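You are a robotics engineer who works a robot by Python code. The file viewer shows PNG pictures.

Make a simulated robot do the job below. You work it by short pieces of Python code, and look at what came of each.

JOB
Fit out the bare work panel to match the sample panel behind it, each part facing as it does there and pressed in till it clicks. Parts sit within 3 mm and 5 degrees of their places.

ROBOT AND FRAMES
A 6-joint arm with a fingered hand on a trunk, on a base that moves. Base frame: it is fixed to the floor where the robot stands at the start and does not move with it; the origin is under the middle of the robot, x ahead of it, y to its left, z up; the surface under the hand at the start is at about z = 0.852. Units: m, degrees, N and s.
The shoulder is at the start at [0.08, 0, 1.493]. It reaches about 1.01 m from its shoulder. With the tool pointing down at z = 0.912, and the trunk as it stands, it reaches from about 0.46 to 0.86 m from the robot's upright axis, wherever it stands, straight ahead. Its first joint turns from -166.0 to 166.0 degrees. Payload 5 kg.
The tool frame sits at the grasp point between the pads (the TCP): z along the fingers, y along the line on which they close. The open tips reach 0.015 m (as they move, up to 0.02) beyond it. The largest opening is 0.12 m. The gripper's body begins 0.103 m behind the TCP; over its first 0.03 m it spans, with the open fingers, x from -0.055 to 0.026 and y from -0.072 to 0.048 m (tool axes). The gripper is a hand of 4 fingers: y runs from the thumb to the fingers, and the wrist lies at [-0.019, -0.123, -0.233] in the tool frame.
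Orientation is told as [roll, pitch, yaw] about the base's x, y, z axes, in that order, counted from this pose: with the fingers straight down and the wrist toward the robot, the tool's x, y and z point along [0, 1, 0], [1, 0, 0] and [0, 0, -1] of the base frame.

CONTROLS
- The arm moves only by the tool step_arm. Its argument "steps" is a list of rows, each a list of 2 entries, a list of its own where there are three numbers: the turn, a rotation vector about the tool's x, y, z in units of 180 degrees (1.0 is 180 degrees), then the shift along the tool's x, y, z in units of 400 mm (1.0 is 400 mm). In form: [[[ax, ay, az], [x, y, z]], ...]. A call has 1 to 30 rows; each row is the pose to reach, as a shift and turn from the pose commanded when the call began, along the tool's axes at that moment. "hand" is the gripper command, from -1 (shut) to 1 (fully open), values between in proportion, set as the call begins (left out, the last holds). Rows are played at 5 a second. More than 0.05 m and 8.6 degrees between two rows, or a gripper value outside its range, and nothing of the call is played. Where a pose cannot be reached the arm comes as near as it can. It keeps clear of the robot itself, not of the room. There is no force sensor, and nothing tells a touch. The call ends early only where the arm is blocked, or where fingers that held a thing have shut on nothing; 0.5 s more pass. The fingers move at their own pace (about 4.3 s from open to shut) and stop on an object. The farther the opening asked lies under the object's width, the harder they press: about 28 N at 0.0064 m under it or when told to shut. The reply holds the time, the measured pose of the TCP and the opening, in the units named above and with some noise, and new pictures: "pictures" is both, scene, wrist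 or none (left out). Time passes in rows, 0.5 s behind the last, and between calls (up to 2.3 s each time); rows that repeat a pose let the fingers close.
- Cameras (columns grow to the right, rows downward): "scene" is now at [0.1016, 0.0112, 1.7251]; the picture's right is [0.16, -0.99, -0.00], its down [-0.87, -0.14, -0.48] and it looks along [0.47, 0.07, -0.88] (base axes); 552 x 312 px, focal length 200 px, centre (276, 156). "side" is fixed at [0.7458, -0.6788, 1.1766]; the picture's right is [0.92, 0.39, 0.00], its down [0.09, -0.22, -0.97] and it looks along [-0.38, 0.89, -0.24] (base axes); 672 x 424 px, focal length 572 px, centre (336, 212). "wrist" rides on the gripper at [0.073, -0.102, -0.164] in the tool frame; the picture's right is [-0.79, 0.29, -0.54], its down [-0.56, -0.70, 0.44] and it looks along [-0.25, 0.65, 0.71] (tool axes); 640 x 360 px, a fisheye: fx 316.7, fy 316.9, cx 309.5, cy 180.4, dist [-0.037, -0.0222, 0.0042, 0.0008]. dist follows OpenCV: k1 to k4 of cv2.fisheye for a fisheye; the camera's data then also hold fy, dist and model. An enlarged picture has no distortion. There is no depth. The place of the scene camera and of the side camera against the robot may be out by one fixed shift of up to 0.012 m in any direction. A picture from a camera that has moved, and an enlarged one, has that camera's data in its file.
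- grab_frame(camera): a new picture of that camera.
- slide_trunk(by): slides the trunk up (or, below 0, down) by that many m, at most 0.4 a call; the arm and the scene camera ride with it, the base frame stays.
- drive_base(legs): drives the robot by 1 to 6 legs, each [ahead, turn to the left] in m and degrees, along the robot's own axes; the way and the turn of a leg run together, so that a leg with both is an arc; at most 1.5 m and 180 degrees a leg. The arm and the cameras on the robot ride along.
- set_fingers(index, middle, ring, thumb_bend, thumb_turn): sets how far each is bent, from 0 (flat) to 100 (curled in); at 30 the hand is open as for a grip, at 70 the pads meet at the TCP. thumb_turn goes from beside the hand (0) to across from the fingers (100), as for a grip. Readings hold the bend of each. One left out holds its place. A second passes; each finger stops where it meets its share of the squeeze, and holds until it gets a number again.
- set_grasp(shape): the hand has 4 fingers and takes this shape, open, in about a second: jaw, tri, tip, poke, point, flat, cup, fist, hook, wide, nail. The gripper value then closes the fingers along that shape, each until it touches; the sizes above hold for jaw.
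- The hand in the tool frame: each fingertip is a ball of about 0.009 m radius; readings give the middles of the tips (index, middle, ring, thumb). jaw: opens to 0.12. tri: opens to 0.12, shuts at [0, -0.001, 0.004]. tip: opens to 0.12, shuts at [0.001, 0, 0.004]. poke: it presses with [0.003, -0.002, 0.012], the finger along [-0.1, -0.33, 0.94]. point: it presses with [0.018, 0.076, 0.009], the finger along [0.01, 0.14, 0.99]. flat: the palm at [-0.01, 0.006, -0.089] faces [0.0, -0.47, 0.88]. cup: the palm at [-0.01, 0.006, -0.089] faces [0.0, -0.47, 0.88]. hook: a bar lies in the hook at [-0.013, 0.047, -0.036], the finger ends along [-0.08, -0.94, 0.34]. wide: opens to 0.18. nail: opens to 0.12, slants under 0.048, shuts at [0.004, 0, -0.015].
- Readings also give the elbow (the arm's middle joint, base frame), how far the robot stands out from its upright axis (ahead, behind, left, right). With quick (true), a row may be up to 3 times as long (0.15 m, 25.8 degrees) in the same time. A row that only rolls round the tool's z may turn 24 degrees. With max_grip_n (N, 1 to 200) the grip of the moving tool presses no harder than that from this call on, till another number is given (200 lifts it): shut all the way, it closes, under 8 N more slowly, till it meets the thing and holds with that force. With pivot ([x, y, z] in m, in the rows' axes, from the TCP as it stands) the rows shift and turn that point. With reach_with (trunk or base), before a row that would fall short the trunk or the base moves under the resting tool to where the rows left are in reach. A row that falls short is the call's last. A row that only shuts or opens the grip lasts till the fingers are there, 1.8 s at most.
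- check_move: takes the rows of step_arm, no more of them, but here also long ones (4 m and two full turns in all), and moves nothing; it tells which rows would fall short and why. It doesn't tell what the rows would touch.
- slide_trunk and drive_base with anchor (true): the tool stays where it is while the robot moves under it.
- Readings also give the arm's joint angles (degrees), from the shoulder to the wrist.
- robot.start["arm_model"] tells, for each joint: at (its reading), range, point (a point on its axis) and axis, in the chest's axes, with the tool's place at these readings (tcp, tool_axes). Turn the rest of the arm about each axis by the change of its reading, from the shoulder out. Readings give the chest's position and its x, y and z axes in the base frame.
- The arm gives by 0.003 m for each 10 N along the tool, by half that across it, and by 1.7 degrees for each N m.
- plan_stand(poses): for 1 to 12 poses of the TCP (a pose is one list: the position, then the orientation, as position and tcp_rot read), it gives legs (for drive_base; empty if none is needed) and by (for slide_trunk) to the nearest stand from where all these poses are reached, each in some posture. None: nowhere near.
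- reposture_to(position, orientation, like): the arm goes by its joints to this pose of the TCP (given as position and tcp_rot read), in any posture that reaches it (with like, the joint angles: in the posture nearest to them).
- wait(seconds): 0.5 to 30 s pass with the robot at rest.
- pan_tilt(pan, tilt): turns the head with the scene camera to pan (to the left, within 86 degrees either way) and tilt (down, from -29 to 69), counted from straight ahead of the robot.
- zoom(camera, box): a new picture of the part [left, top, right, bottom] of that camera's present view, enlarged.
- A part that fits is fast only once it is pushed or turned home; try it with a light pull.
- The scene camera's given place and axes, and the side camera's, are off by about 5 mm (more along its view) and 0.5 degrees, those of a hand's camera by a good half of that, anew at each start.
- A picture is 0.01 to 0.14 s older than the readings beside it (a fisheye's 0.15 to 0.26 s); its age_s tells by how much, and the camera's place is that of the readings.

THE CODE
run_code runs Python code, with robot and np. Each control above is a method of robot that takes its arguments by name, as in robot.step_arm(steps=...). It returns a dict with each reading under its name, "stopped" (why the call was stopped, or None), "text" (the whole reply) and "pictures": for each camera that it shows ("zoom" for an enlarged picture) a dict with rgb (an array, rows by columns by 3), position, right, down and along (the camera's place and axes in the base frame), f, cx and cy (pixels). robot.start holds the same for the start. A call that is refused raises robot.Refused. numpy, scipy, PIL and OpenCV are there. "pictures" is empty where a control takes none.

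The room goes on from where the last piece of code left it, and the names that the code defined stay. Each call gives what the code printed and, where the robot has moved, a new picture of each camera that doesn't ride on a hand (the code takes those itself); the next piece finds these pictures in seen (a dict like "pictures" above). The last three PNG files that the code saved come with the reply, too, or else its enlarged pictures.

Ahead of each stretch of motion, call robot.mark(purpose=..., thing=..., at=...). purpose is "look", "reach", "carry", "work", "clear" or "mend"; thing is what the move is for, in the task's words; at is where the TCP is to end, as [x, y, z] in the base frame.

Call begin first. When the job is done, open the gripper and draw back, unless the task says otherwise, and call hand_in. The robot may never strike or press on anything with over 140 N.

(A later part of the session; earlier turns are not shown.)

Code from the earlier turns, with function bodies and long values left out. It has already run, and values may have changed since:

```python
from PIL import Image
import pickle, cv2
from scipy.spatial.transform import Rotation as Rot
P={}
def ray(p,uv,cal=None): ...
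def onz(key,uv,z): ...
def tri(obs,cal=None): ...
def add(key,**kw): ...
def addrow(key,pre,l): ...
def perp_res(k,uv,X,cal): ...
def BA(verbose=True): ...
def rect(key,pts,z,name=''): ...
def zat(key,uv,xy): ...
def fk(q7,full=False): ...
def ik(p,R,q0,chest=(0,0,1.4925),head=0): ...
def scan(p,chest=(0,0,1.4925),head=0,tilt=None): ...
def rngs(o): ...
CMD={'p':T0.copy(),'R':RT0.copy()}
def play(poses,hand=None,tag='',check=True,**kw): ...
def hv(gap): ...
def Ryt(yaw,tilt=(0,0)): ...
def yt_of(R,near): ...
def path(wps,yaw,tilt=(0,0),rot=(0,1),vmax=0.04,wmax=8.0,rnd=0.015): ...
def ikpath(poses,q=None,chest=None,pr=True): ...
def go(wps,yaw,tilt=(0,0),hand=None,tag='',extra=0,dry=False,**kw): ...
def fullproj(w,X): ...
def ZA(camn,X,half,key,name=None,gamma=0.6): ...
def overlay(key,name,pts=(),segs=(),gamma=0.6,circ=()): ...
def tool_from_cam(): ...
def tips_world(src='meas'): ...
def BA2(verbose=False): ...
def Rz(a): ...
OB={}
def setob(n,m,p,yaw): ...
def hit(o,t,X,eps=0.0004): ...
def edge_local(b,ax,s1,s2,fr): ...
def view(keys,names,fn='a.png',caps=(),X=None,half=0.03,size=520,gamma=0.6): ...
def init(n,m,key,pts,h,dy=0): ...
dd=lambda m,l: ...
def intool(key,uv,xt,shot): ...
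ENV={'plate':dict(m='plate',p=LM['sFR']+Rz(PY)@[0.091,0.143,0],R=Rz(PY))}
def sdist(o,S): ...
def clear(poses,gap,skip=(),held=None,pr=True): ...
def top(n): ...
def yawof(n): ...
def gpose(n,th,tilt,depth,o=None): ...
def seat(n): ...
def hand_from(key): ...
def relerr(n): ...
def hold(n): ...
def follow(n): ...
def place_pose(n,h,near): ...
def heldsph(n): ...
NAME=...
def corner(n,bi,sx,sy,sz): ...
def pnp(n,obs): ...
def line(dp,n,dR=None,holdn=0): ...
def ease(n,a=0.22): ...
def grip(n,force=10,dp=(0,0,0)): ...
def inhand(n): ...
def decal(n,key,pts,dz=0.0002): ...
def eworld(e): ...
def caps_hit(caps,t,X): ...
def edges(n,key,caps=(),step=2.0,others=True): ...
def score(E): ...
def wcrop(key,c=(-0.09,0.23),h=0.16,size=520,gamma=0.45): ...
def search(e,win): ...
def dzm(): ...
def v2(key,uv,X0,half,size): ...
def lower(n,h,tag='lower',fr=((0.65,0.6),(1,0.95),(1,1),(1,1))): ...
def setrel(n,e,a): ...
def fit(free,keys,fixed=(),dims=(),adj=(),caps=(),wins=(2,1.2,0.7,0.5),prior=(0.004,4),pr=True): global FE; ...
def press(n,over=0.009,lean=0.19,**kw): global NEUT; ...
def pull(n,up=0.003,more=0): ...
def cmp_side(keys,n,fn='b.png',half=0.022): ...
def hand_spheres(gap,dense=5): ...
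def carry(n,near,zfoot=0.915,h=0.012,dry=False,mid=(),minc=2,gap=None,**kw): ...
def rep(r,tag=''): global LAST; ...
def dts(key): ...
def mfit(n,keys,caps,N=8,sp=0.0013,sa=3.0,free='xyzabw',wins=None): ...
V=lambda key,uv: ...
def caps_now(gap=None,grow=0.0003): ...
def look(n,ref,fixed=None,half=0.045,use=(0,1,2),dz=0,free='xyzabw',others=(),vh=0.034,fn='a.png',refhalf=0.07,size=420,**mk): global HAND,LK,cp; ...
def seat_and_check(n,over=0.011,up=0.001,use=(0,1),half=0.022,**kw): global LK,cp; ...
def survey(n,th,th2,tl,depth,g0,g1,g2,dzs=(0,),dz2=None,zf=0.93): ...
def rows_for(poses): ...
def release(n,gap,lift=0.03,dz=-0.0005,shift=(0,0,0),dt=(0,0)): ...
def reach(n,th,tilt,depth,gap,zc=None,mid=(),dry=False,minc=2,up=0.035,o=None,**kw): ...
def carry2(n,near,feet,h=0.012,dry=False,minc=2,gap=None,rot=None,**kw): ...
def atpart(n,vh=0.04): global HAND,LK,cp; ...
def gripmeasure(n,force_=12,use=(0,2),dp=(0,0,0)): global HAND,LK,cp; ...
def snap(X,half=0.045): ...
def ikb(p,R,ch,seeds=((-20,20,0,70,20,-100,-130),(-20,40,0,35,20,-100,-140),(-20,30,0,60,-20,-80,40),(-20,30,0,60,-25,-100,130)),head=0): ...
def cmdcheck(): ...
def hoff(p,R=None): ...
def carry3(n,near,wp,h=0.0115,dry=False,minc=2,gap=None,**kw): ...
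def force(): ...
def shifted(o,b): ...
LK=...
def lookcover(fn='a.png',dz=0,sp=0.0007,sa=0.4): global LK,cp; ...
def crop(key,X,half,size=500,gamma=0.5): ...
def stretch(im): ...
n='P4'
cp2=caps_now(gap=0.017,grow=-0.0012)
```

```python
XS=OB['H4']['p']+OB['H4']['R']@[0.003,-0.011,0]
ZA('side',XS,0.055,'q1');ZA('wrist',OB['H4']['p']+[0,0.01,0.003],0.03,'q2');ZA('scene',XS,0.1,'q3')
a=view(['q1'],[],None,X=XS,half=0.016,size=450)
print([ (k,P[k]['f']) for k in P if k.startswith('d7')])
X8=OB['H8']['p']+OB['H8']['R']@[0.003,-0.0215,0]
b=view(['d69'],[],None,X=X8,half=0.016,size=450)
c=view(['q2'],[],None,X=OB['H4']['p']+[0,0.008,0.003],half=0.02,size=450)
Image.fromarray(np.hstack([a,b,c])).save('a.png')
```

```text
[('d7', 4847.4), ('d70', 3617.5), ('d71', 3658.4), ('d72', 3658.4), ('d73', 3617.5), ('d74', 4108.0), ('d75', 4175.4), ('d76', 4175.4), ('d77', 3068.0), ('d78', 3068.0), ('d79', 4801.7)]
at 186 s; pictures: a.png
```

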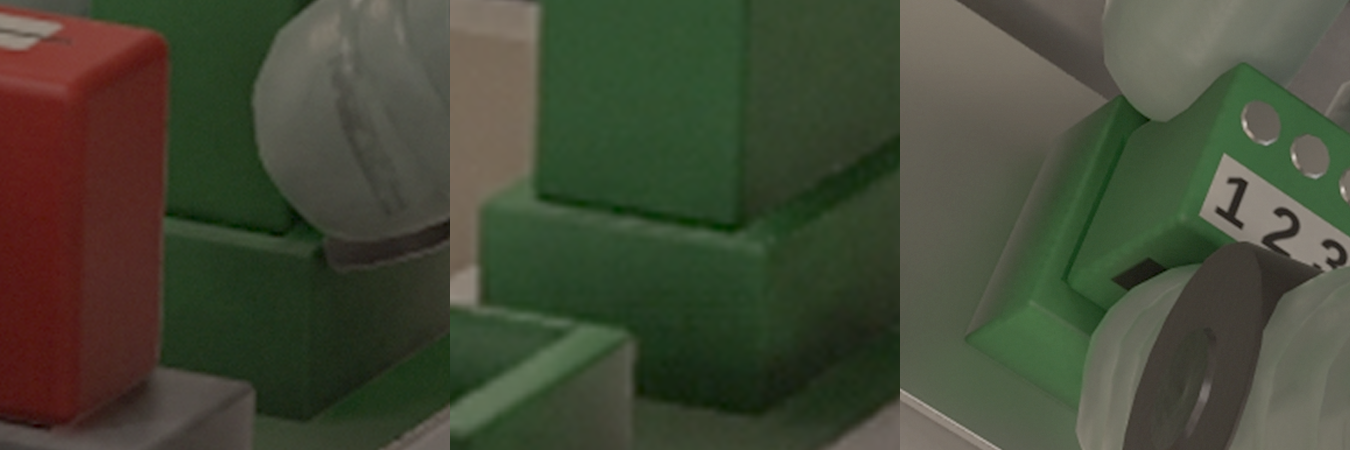

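```python
setrel('P4',[0,0,0],[0,0,0])
release('P4',0.027,lift=0.028,dz=-0.001,shift=CMD['R']@[0,-0.0015,0])
n='white';cp=caps_now()
ZA('side',OB[n]['p']+[0,0,0.02],0.065,'dW');ZA('scene',OB[n]['p']+[0,0,0.02],0.11,'sW')
print(OB[n]['p'],yawof(n))
fit({n:'xyw'},['dW','sW'],caps=cp)
view(['dW','sW'],[n],'a.png',caps=cp,X=OB[n]['p']+[0,0,0.02],half=0.035,size=500)
reach(n,yawof(n)-0.5,(0,0),0.0105,0.041,mid=[(0.57,0.22,0.955),(0.69,0.245,0.96)],zc=0.94,dry=True,vmax=0.03)
```

```text
release P4 t 187.3 stopped None | cmd [0.5055 0.2149 0.924 ] [-0.3 -0.7 -8.4] | meas-cmd [-1.2 -0.2  1.2] gap 0.028 chest z 1.5197 tips [[11.1, 22.0, 4.6], [-11.3, 23.0, 4.8], [1.5, -24.3, 2.9]]
[0.75358339 0.31944716 0.85223027] 0.2700098859934443
  white [0.7536 0.3194 0.8522] [0.  0.  0.2]  pts 307 res 0.16 
15 rows; margins [38, 38, 38, 39, 40, 42, 44, 47, 50, 54, 47, 38, 32, 28, 27] q end [-29.  44.   0.  29. -25. -43.  43.]
every row is in reach
fingertips at the last pose, as now bent (base frame): [[0.776, 0.33, 0.885], [0.777, 0.308, 0.885], [0.746, 0.286, 0.957], [0.73, 0.319, 0.887]]
clearance mm [('white', 4.2), ('s_P6', 9.6), ('s_H6', 14.5), ('K7', 16.8), ('aux', 19.0)]
NOT MOVED
at 187 s; pictures: scene, side, a.png
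```

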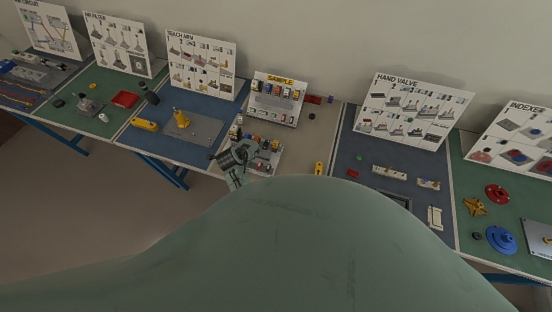

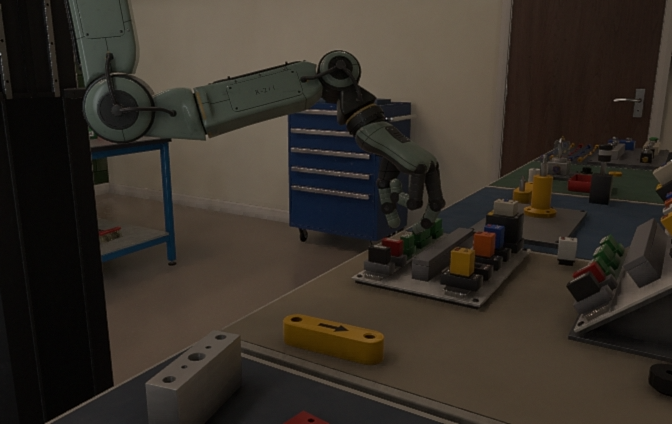

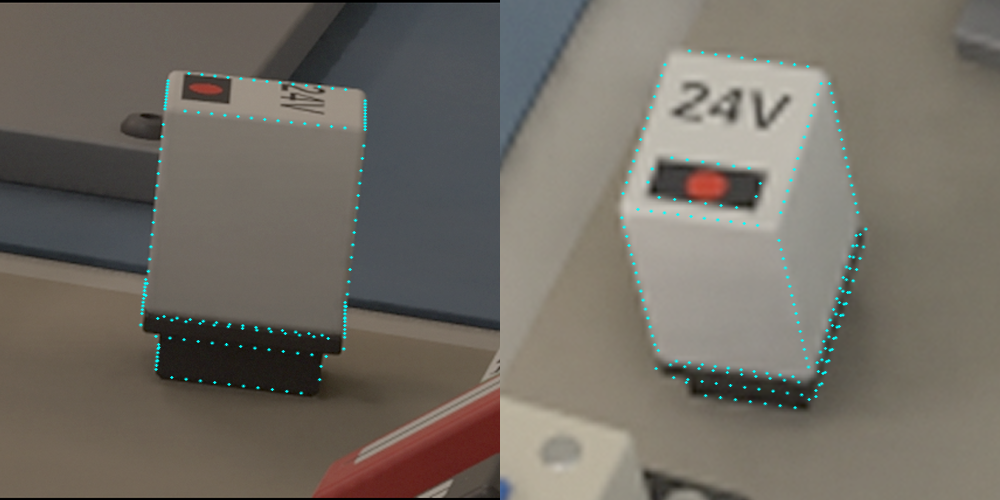

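```python
if reach(n,yawof(n)-0.5,(0,0),0.0105,0.041,mid=[(0.57,0.22,0.955),(0.695,0.245,0.96)],zc=0.94,vmax=0.028): atpart(n)
```

```text
16 rows; margins [38, 38, 38, 38, 40, 42, 43, 46, 48, 51, 55, 45, 38, 32, 28, 27] q end [-29.  44.   0.  29. -25. -43.  43.]
every row is in reach
fingertips at the last pose, as now bent (base frame): [[0.776, 0.33, 0.885], [0.777, 0.308, 0.885], [0.746, 0.286, 0.957], [0.73, 0.319, 0.887]]
clearance mm [('white', 4.2), ('s_P6', 9.7), ('s_H6', 14.5), ('K7', 17.7), ('aux', 19.8)]
at white t 190.9 stopped None | cmd [0.7545 0.3188 0.8895] [ 0.   0.  -0.3] | meas-cmd [-0.4  0.4 -0.3] gap 0.0403 chest z 1.5197 tips [[10.9, 29.1, 4.3], [-10.9, 30.3, 4.6], [0.3, -31.4, 3.0]]
  pts 131 res 0.06 ('adj', [0.1, 0.1, 0.3, 0.2, 0.2, 0.4])
  hand-cmd [0.3 0.5 0.5] model [0.1 0.9 0.2]
  in hand [ 0.1 -1.  37.8] [180.    0.2  89.3]
at 191 s; pictures: scene, side, a.png
```

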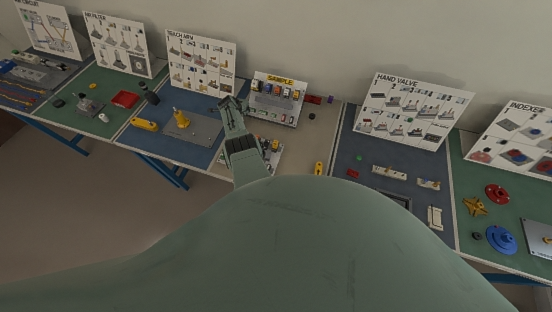

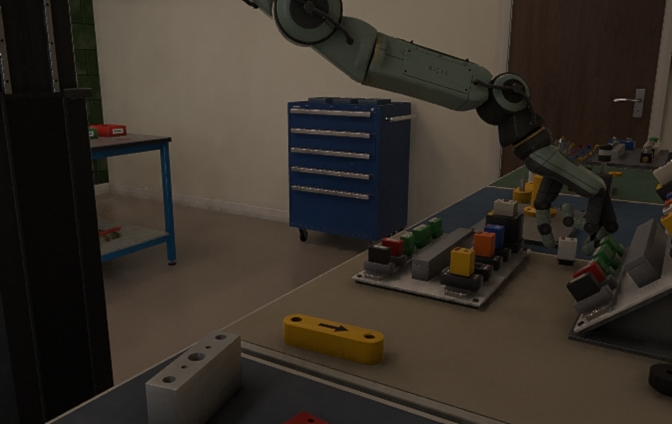

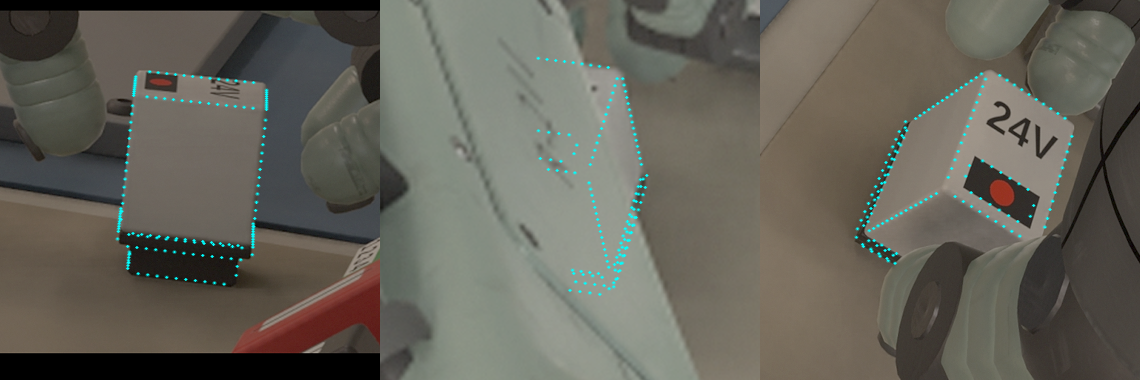

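```python
gripmeasure(n,11,use=(0,2)); hold(n)
carry2(n,-9,[0.885,(0.715,0.215,0.912),(0.68,0.15,0.907),0.902],h=0.0115,dry=True)
```

```text
grip white t 192.6 stopped None | cmd [0.7545 0.3188 0.8895] [ 0.   0.  -0.3] | meas-cmd [-0.4  0.5 -0.3] gap 0.023 chest z 1.5197 tips [[10.7, 19.7, 5.4], [-11.2, 18.4, 5.1], [-0.1, -22.6, 3.8]]
  search [169, 168, 168, 167, 167, 166] of 244  white [0.7531 0.3185 0.853 ] [-1.7  1.2 -2.5]  pts 257 res 0.18 
  in hand [-0.9 -1.5 37. ] [178.3  -1.   92. ]
17 rows; margins [32, 39, 48, 55, 54, 52, 50, 50, 49, 48, 47, 47, 47, 48, 48, 48, 48] q end [-19.   8.   0.  94. -16. -67.  28.]
every row is in reach
fingertips at the last pose, as now bent (base frame): [[0.645, 0.162, 0.923], [0.643, 0.14, 0.922], [0.611, 0.119, 0.998], [0.602, 0.155, 0.924]]
clearance mm [('R3', 4.6), ('s_P6', 16.9), ('orange', 19.5), ('yellow', 20.1), ('R2', 28.1)]
[0.6256 0.153  0.9265] -6.7 [-1.3  1.7]
NOT MOVED
at 193 s; pictures: scene, side, a.png
```

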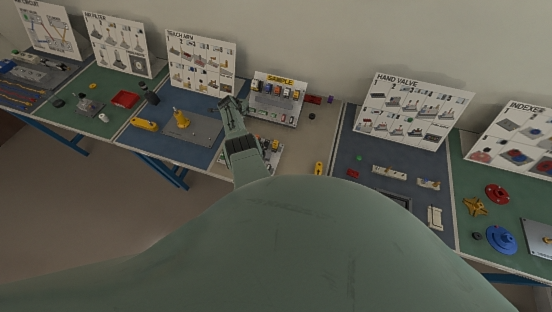

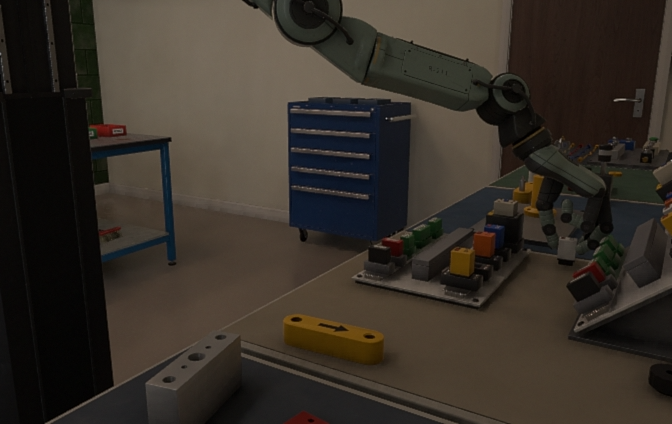

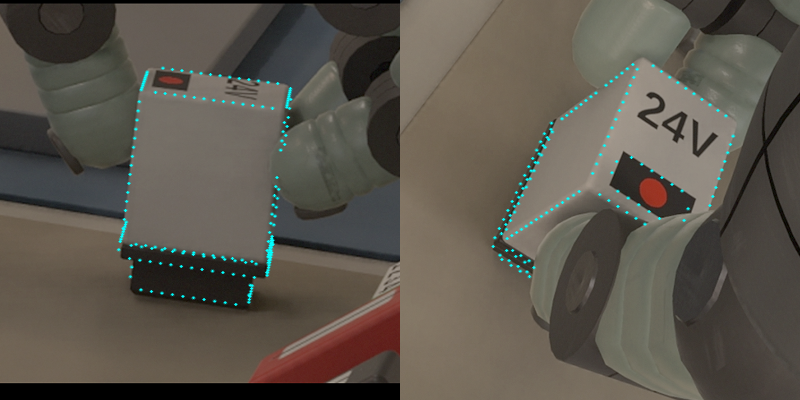

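```python
OB[n]['p']=np.array([0.7530,0.3189,0.8528]);OB[n]['R']=Rot.from_euler('xyz',[-0.8,1.0,-1.5],degrees=True).as_matrix();hold(n)
if carry2(n,-9,[0.885,(0.715,0.215,0.912),(0.68,0.15,0.907),0.902],h=0.0115):
    look(n,OB['R3']['p']+[0.008,0.03,0.0],others=['R3'],use=(0,1,2))
```

```text
17 rows; margins [32, 39, 48, 55, 54, 52, 50, 49, 48, 48, 47, 46, 46, 47, 47, 47, 47] q end [-20.   9.   0.  93. -17. -68.  29.]
every row is in reach
fingertips at the last pose, as now bent (base frame): [[0.646, 0.161, 0.923], [0.643, 0.139, 0.922], [0.612, 0.12, 0.999], [0.603, 0.156, 0.924]]
clearance mm [('R3', 4.5), ('s_P6', 16.9), ('yellow', 19.9), ('orange', 19.9), ('R2', 28.1)]
[0.6259 0.1531 0.9267] -7.7 [-1.   0.8]
carry white t 196.2 stopped None | cmd [0.6259 0.1531 0.9267] [ 0.8 -1.  -7.7] | meas-cmd [-0.6 -0.5  0.9] gap 0.0232 chest z 1.5197 tips [[10.7, 19.7, 5.4], [-11.5, 18.7, 5.4], [-0.1, -22.6, 3.8]]
  pts 842 res 0.10 ('adj', [0.4, -0.6, 1.4, 0.5, 0.4, 0.2])
  hand-cmd mm [-0.68  0.29  0.13] ages [0.041, 0.032, 0.17]
  search [179, 178, 177, 177, 176, 173] of 300  foot - seat (panel axes) mm [ 0.72  0.03 11.77] deg [-0.1 -1.3 -1.4]
  white [0.625  0.1537 0.8901] [ 0.5 -1.2 -9.5]  pts 269 res 0.12 
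  foot - seat (panel axes) mm [ 0.64  0.2  11.71] deg [ 0.5 -1.2 -0.6]
  in hand [-0.1 -0.9 36.7] [179.7   0.2  91.8]
at 196 s; pictures: scene, side, a.png
```

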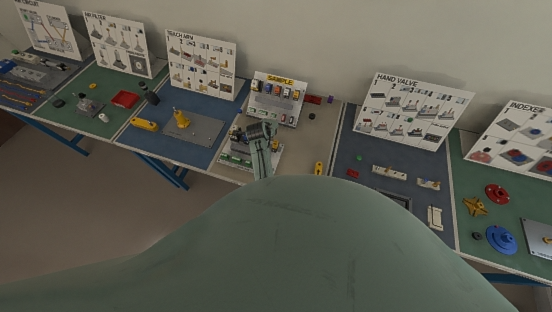

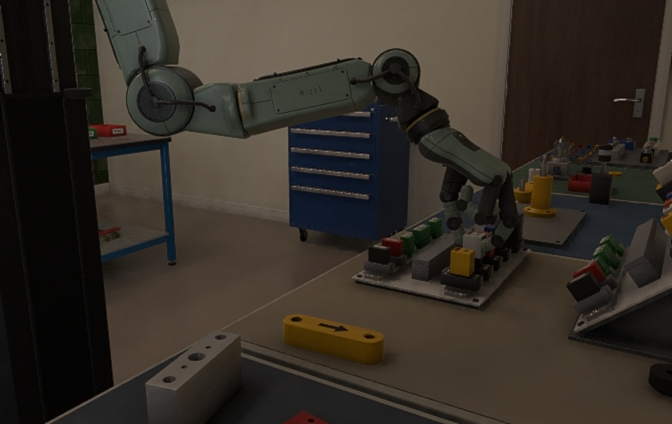

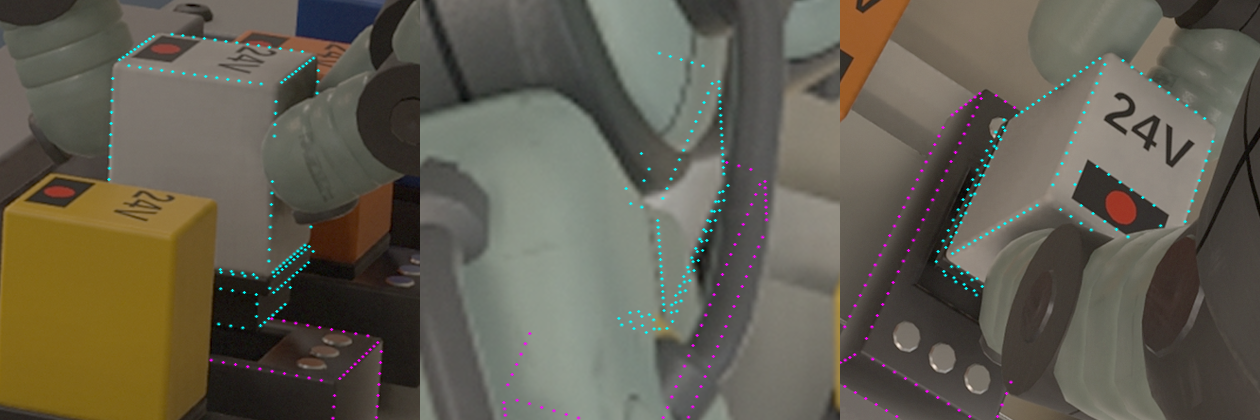

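```python
setrel(n,[0.65,0.1,11.7],[0.3,-1.2,-0.7])
seat_and_check(n,over=0.011,up=0.0012,max_grip_n=14,use=(0,1),half=0.028)
```

```text
press white t 198.3 stopped None | cmd [0.6278 0.1536 0.9039] [ 0.5  0.2 -7. ] | meas-cmd [ 0.  -0.3 10.5] gap 0.0225 chest z 1.5189 tips [[11.3, 17.8, 5.4], [-11.0, 17.7, 3.6], [-1.0, -24.5, 2.9]]
  sway mm [-3.9 -1.1]
  search [80, 79, 76, 75, 74, 73] of 168  foot - seat (panel axes) mm [-0.17  0.7  -0.02] deg [1.8 0.4 1.2]
  white [0.6243 0.154  0.8785] [ 1.4  0.4 -7.4]  pts 127 res 0.15 
  foot - seat (panel axes) mm [-0.09  0.33  0.09] deg [1.4 0.4 1.4]
pull white t 199.3 stopped None | cmd [0.6261 0.1531 0.9161] [ 0.5  0.2 -7. ] | meas-cmd [ 0.3  0.5 -0.3] gap 0.0217 chest z 1.518 tips [[10.9, 18.2, 5.4], [-10.9, 18.3, 4.9], [0.7, -22.4, 2.7]]
  sway mm [0.7 0. ]
  white [0.6245 0.1538 0.8785] [ 1.7  0.2 -8. ]  pts 124 res 0.12 
  foot - seat (panel axes) mm [0.04 0.23 0.16] deg [1.7 0.2 0.9]
at 199 s; pictures: scene, side, a.png
```

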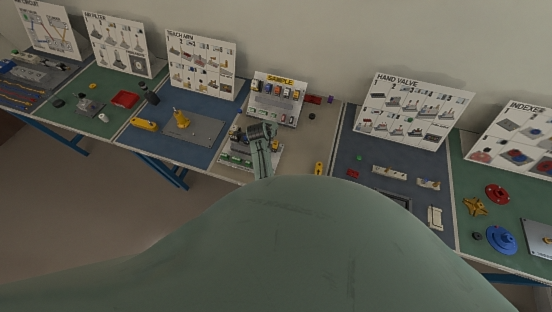

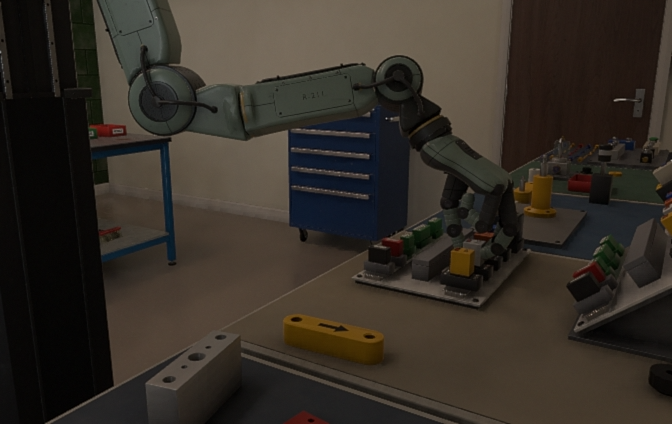

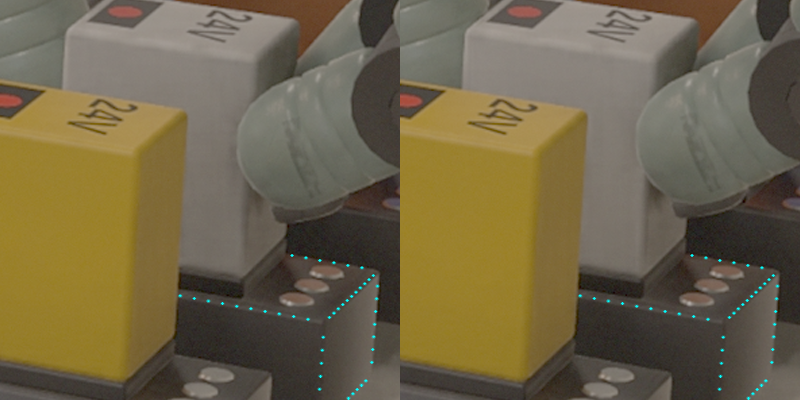

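```python
setrel('white',[0,0,0],[0,0,0])
p0=CMD['p']+[0,0,-0.0012];end=np.array([0.53,-0.03,1.01])
ps=[(p0,CMD['R'])]*2+path([p0+[0,0,0.055],end],-7,(0,0),rot=(0,2),vmax=0.022,rnd=0.012)
ps+=[ps[-1]]*1
print(len(ps))
cs=[clear([q],min(0.12,0.03+0.007*i),pr=False)[:2] for i,q in enumerate(ps)];print(cs[:8]);ikpath(ps)
if min(c[0][1] for c in cs[2:])>2:
    robot.mark(purpose='clear',thing=NAME['white'],at=end.tolist())
    play(ps,hand=1,tag='draw back')
Xc=np.array([0.568,0.222,0.89]);Xs=ENV['s_D']['p']
ZA('scene',Xc,0.16,'fin1');ZA('scene',Xs+[0,0,0.01],0.16,'fin2');ZA('side',Xc,0.12,'fin3')
for k,f in(('fin1','a.png'),('fin2','b.png'),('fin3','c.png')):
    a=((np.array(P[k]['rgb'])/255.)**0.7*255).astype(np.uint8);Image.fromarray(cv2.resize(a,None,fx=2,fy=2,interpolation=cv2.INTER_CUBIC)).save(f)
```

```text
18
[[('white', -2.3), ('R3', 14.9)], [('white', 1.2), ('R3', 14.9)], [('white', 4.7), ('orange', 23.3)], [('white', 15.1), ('orange', 28.5)], [('white', 33.3), ('yellow', 41.4)], [('white', 42.1), ('yellow', 44.3)], [('yellow', 45.6), ('white', 46.0)], [('yellow', 47.7), ('white', 55.8)]]
18 rows; margins [48, 48, 46, 43, 40, 38, 37, 37, 36, 34, 32, 29, 27, 25, 24, 24, 24, 24] q end [  6.  -4.   0. 123.  -1. -83.   1.]
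draw back t 203.2 stopped None | cmd [ 0.53 -0.03  1.01] [ 0.  0. -7.] | meas-cmd [-0.6 -0.4  0.4] gap 0.1188 chest z 1.5193 tips [[12.1, 68.5, 4.1], [-11.4, 69.6, 5.1], [0.4, -70.3, 1.4]]
at 203 s; pictures: scene, side, a.png, b.png, c.png
```

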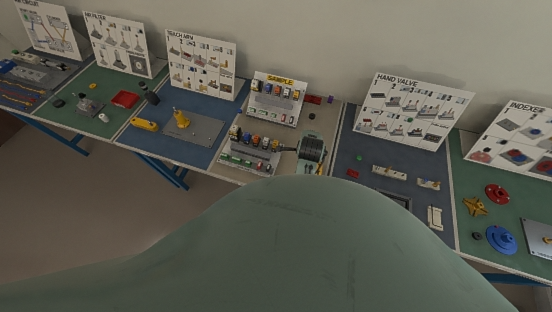

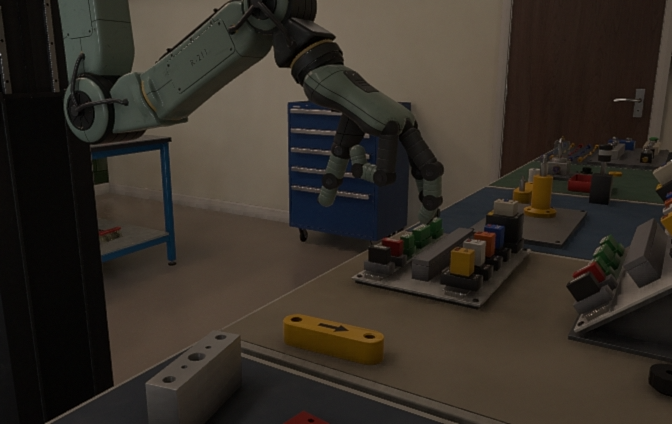

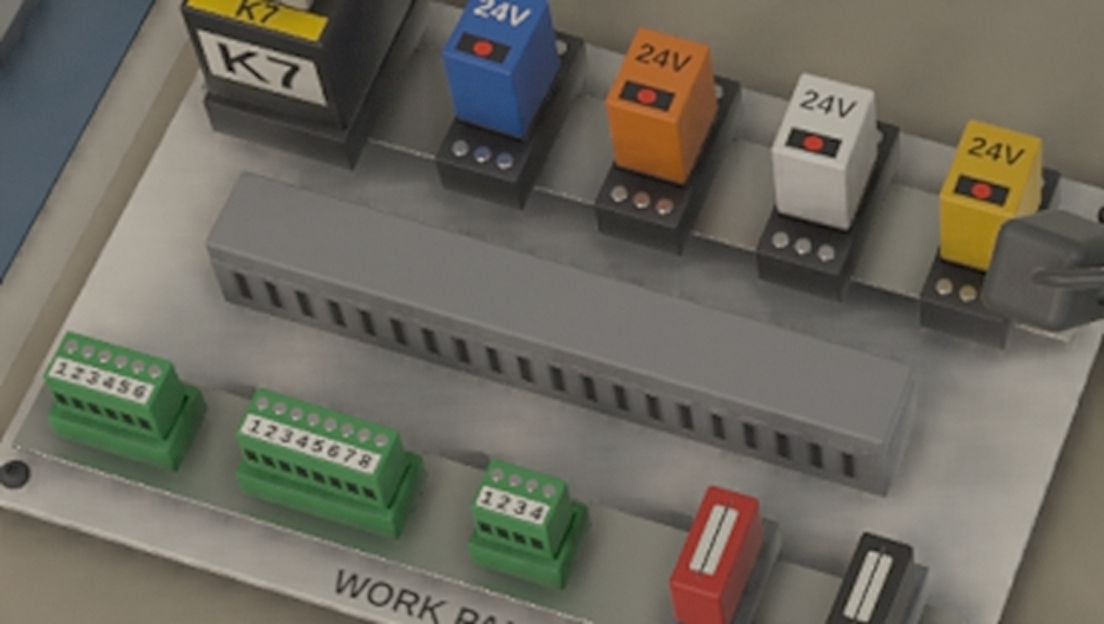

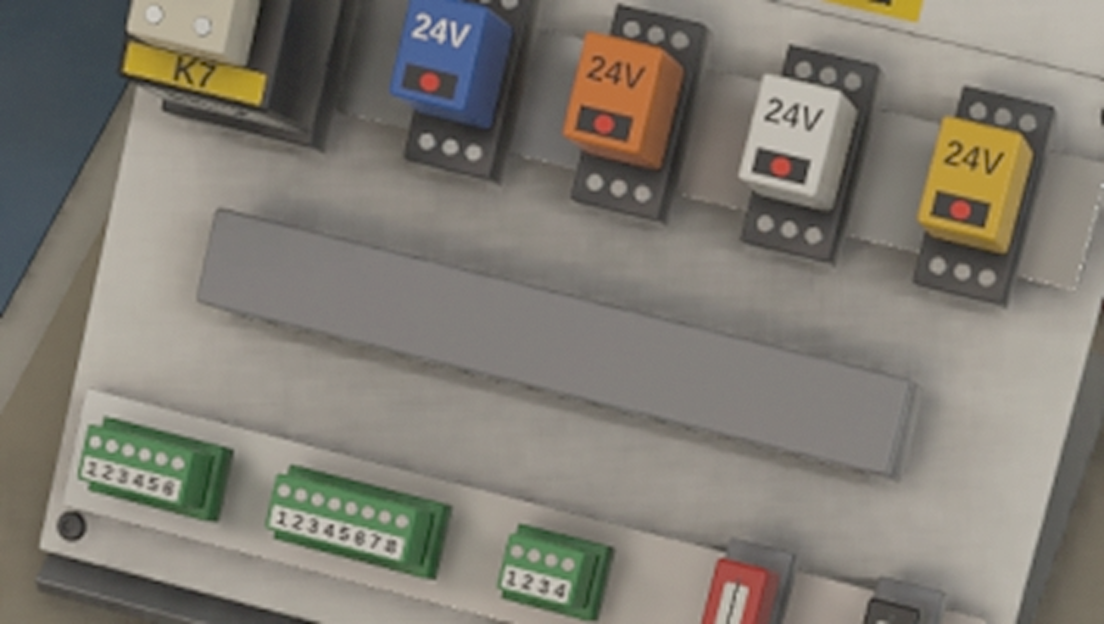

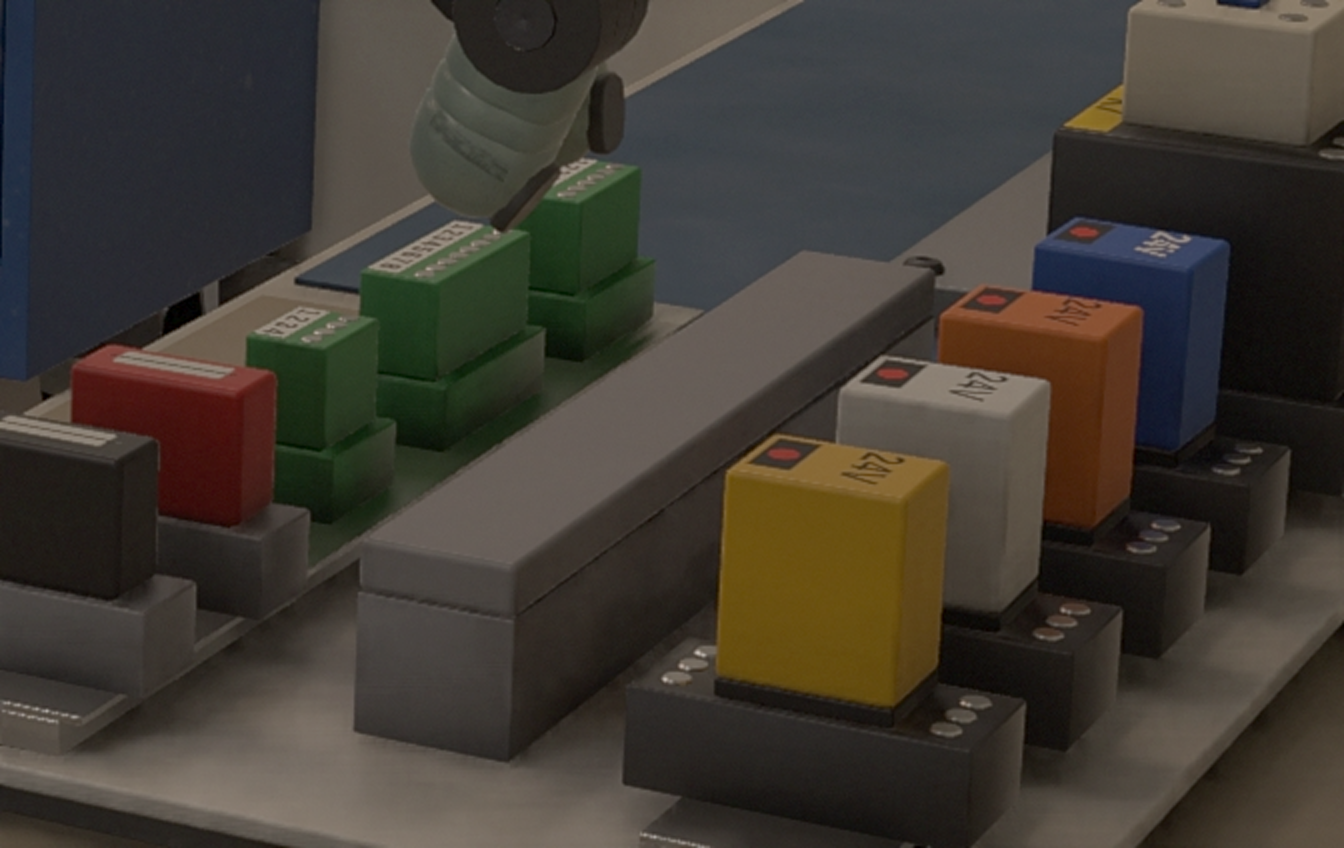

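```python
cp=caps_now()+[(CMD['p']+CMD['R']@[0.073,-0.102,-0.164],0.035)]
ims=[]
for m in ['K7','aux','blue','orange','white','yellow','P6','P8','P4','fR','fK']:
    X=OB[m]['p']+[0,0,top(m)/2];ZA('side',X,0.07,'fd'+m);ZA('scene',X,0.11,'fs'+m)
    sv=(OB[m]['p'].copy(),OB[m]['R'].copy())
    try:
        fit({},['fs'+m],fixed=[q for q in ['R1','R2','R3','R4','F1','F2','H4','H6','H8','D','KS'] if np.linalg.norm(OB[q]['p']-X)<0.14],adj=[['fs'+m]],caps=cp,wins=(1,0.6,0.5),pr=False)
        fit({m:'xyzabw'},['fd'+m,'fs'+m],caps=cp,wins=(1.0,0.6,0.45),pr=False);print(m,end='');relerr(m)
    except Exception as e: print(m,e)
    OB[m]['p'],OB[m]['R']=sv
for a,b in(('aux','s_aux'),('fR','s_fR')):
    row=[]
    for o in(OB[a],ENV[b]):
        X=o['p']+o['R']@([0,0,0.005] if a=='aux' else [0,-0.02,0.015]);ZA('scene',X,0.11,'t1');row.append(view(['t1'],[],None,X=X,half=0.05,size=440))
    ims.append(np.hstack(row))
Image.fromarray(np.vstack(ims)).save('a.png')
ZA('scene',[0.66,0.12,0.87],0.5,'t2');a=((np.array(P['t2']['rgb'])/255.)**0.7*255).astype(np.uint8);Image.fromarray(cv2.resize(a,None,fx=2,fy=2,interpolation=cv2.INTER_CUBIC)).save('b.png')
row=[]
for m,h in(('aux',0.045),('fK',0.035)):
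    X=OB[m]['p']+[0,0,0.0 if m=='aux' else 0.012];ZA('side',X,0.09,'t3');row.append(view(['t3'],[],None,X=X,half=h*1.3,size=560,gamma=0.5))
Image.fromarray(np.hstack(row)).save('c.png')
```

```text
K7  foot - seat (panel axes) mm [ 0.17 -0.07 -0.01] deg [-0.2 -0.3  0.7]
aux  foot - seat (panel axes) mm [-0.19  0.38  0.16] deg [ 0.9  0.2 -0.6]
blue  foot - seat (panel axes) mm [-0.12  0.22  0.11] deg [ 0.3  0.6 -1.2]
orange  foot - seat (panel axes) mm [0.24 0.04 0.12] deg [ 0.1 -0.5  0.6]
white  foot - seat (panel axes) mm [ 0.18 -0.13  0.16] deg [-0.1 -0.3  1.4]
yellow  foot - seat (panel axes) mm [-0.08  0.04  0.17] deg [ 0.1 -0.1  0.5]
P6  foot - seat (panel axes) mm [-0.02  0.65 -0.11] deg [ 0.4 -0.4  0.2]
P8  foot - seat (panel axes) mm [-0.02  0.31  0.05] deg [ 0.2 -0.2 -0.9]
P4  foot - seat (panel axes) mm [ 0.03  0.59 -0.08] deg [ 0.7 -0.2 -0.7]
fR  foot - seat (panel axes) mm [ 0.23  0.24 -0.01] deg [0.8 0.4 0.6]
fK  foot - seat (panel axes) mm [ 0.08  0.46 -0.18] deg [0.9 0.3 0.4]
at 203 s; pictures: a.png, b.png, c.png
```

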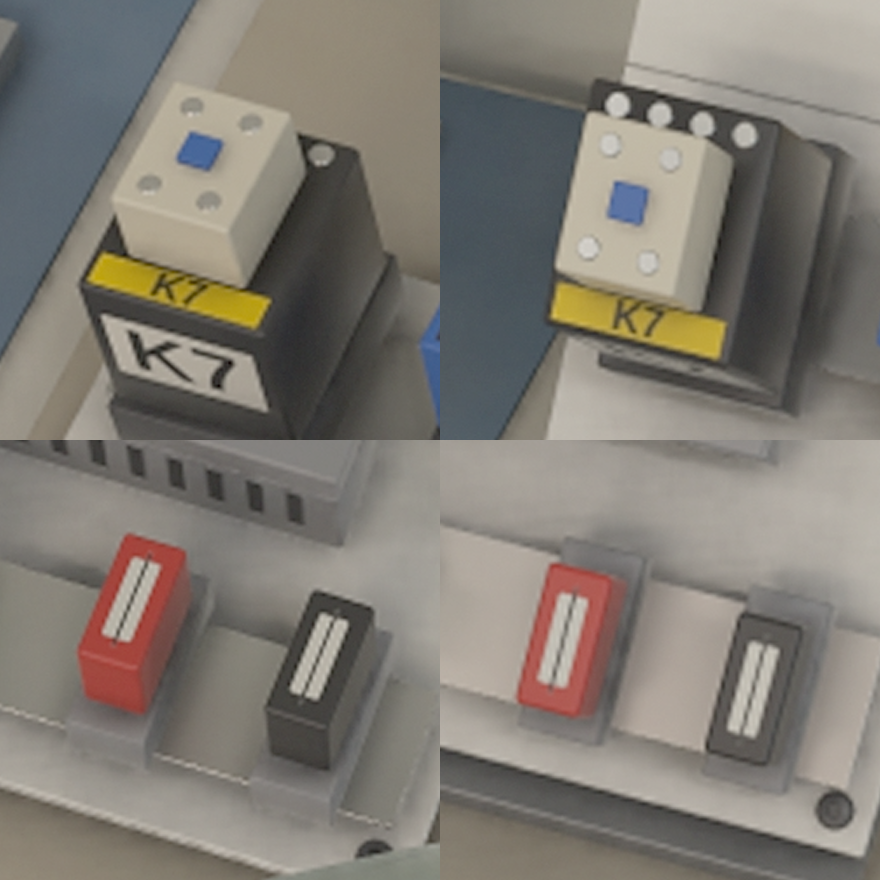

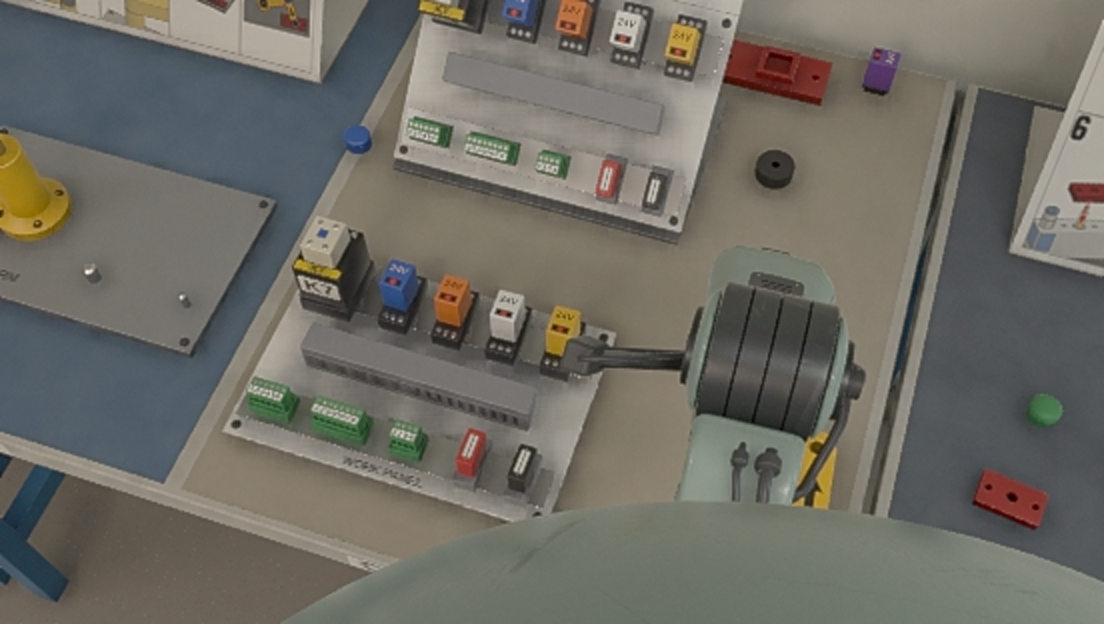

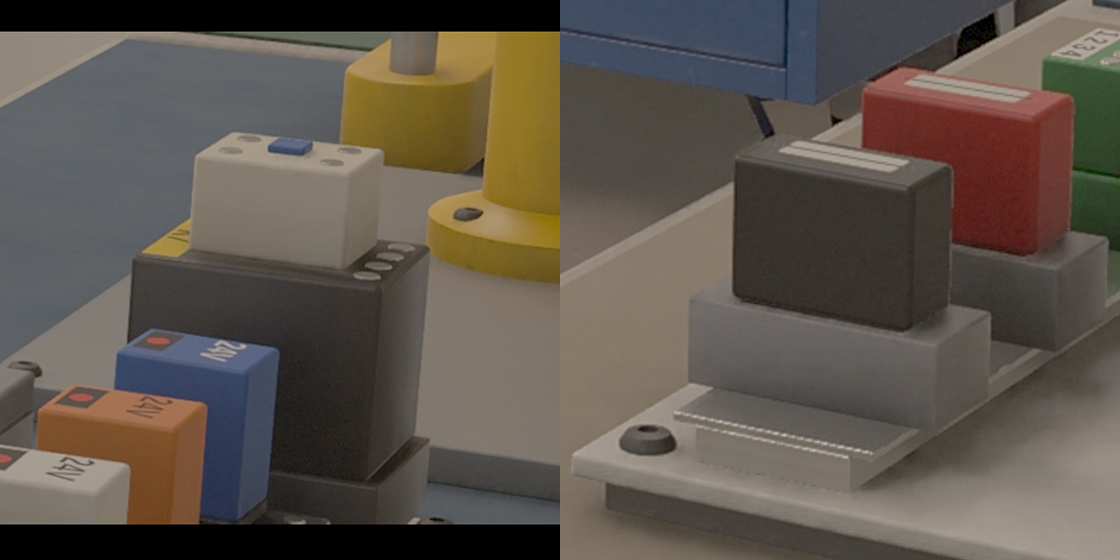

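Request:
hand_in()

```text
Handed in.
```

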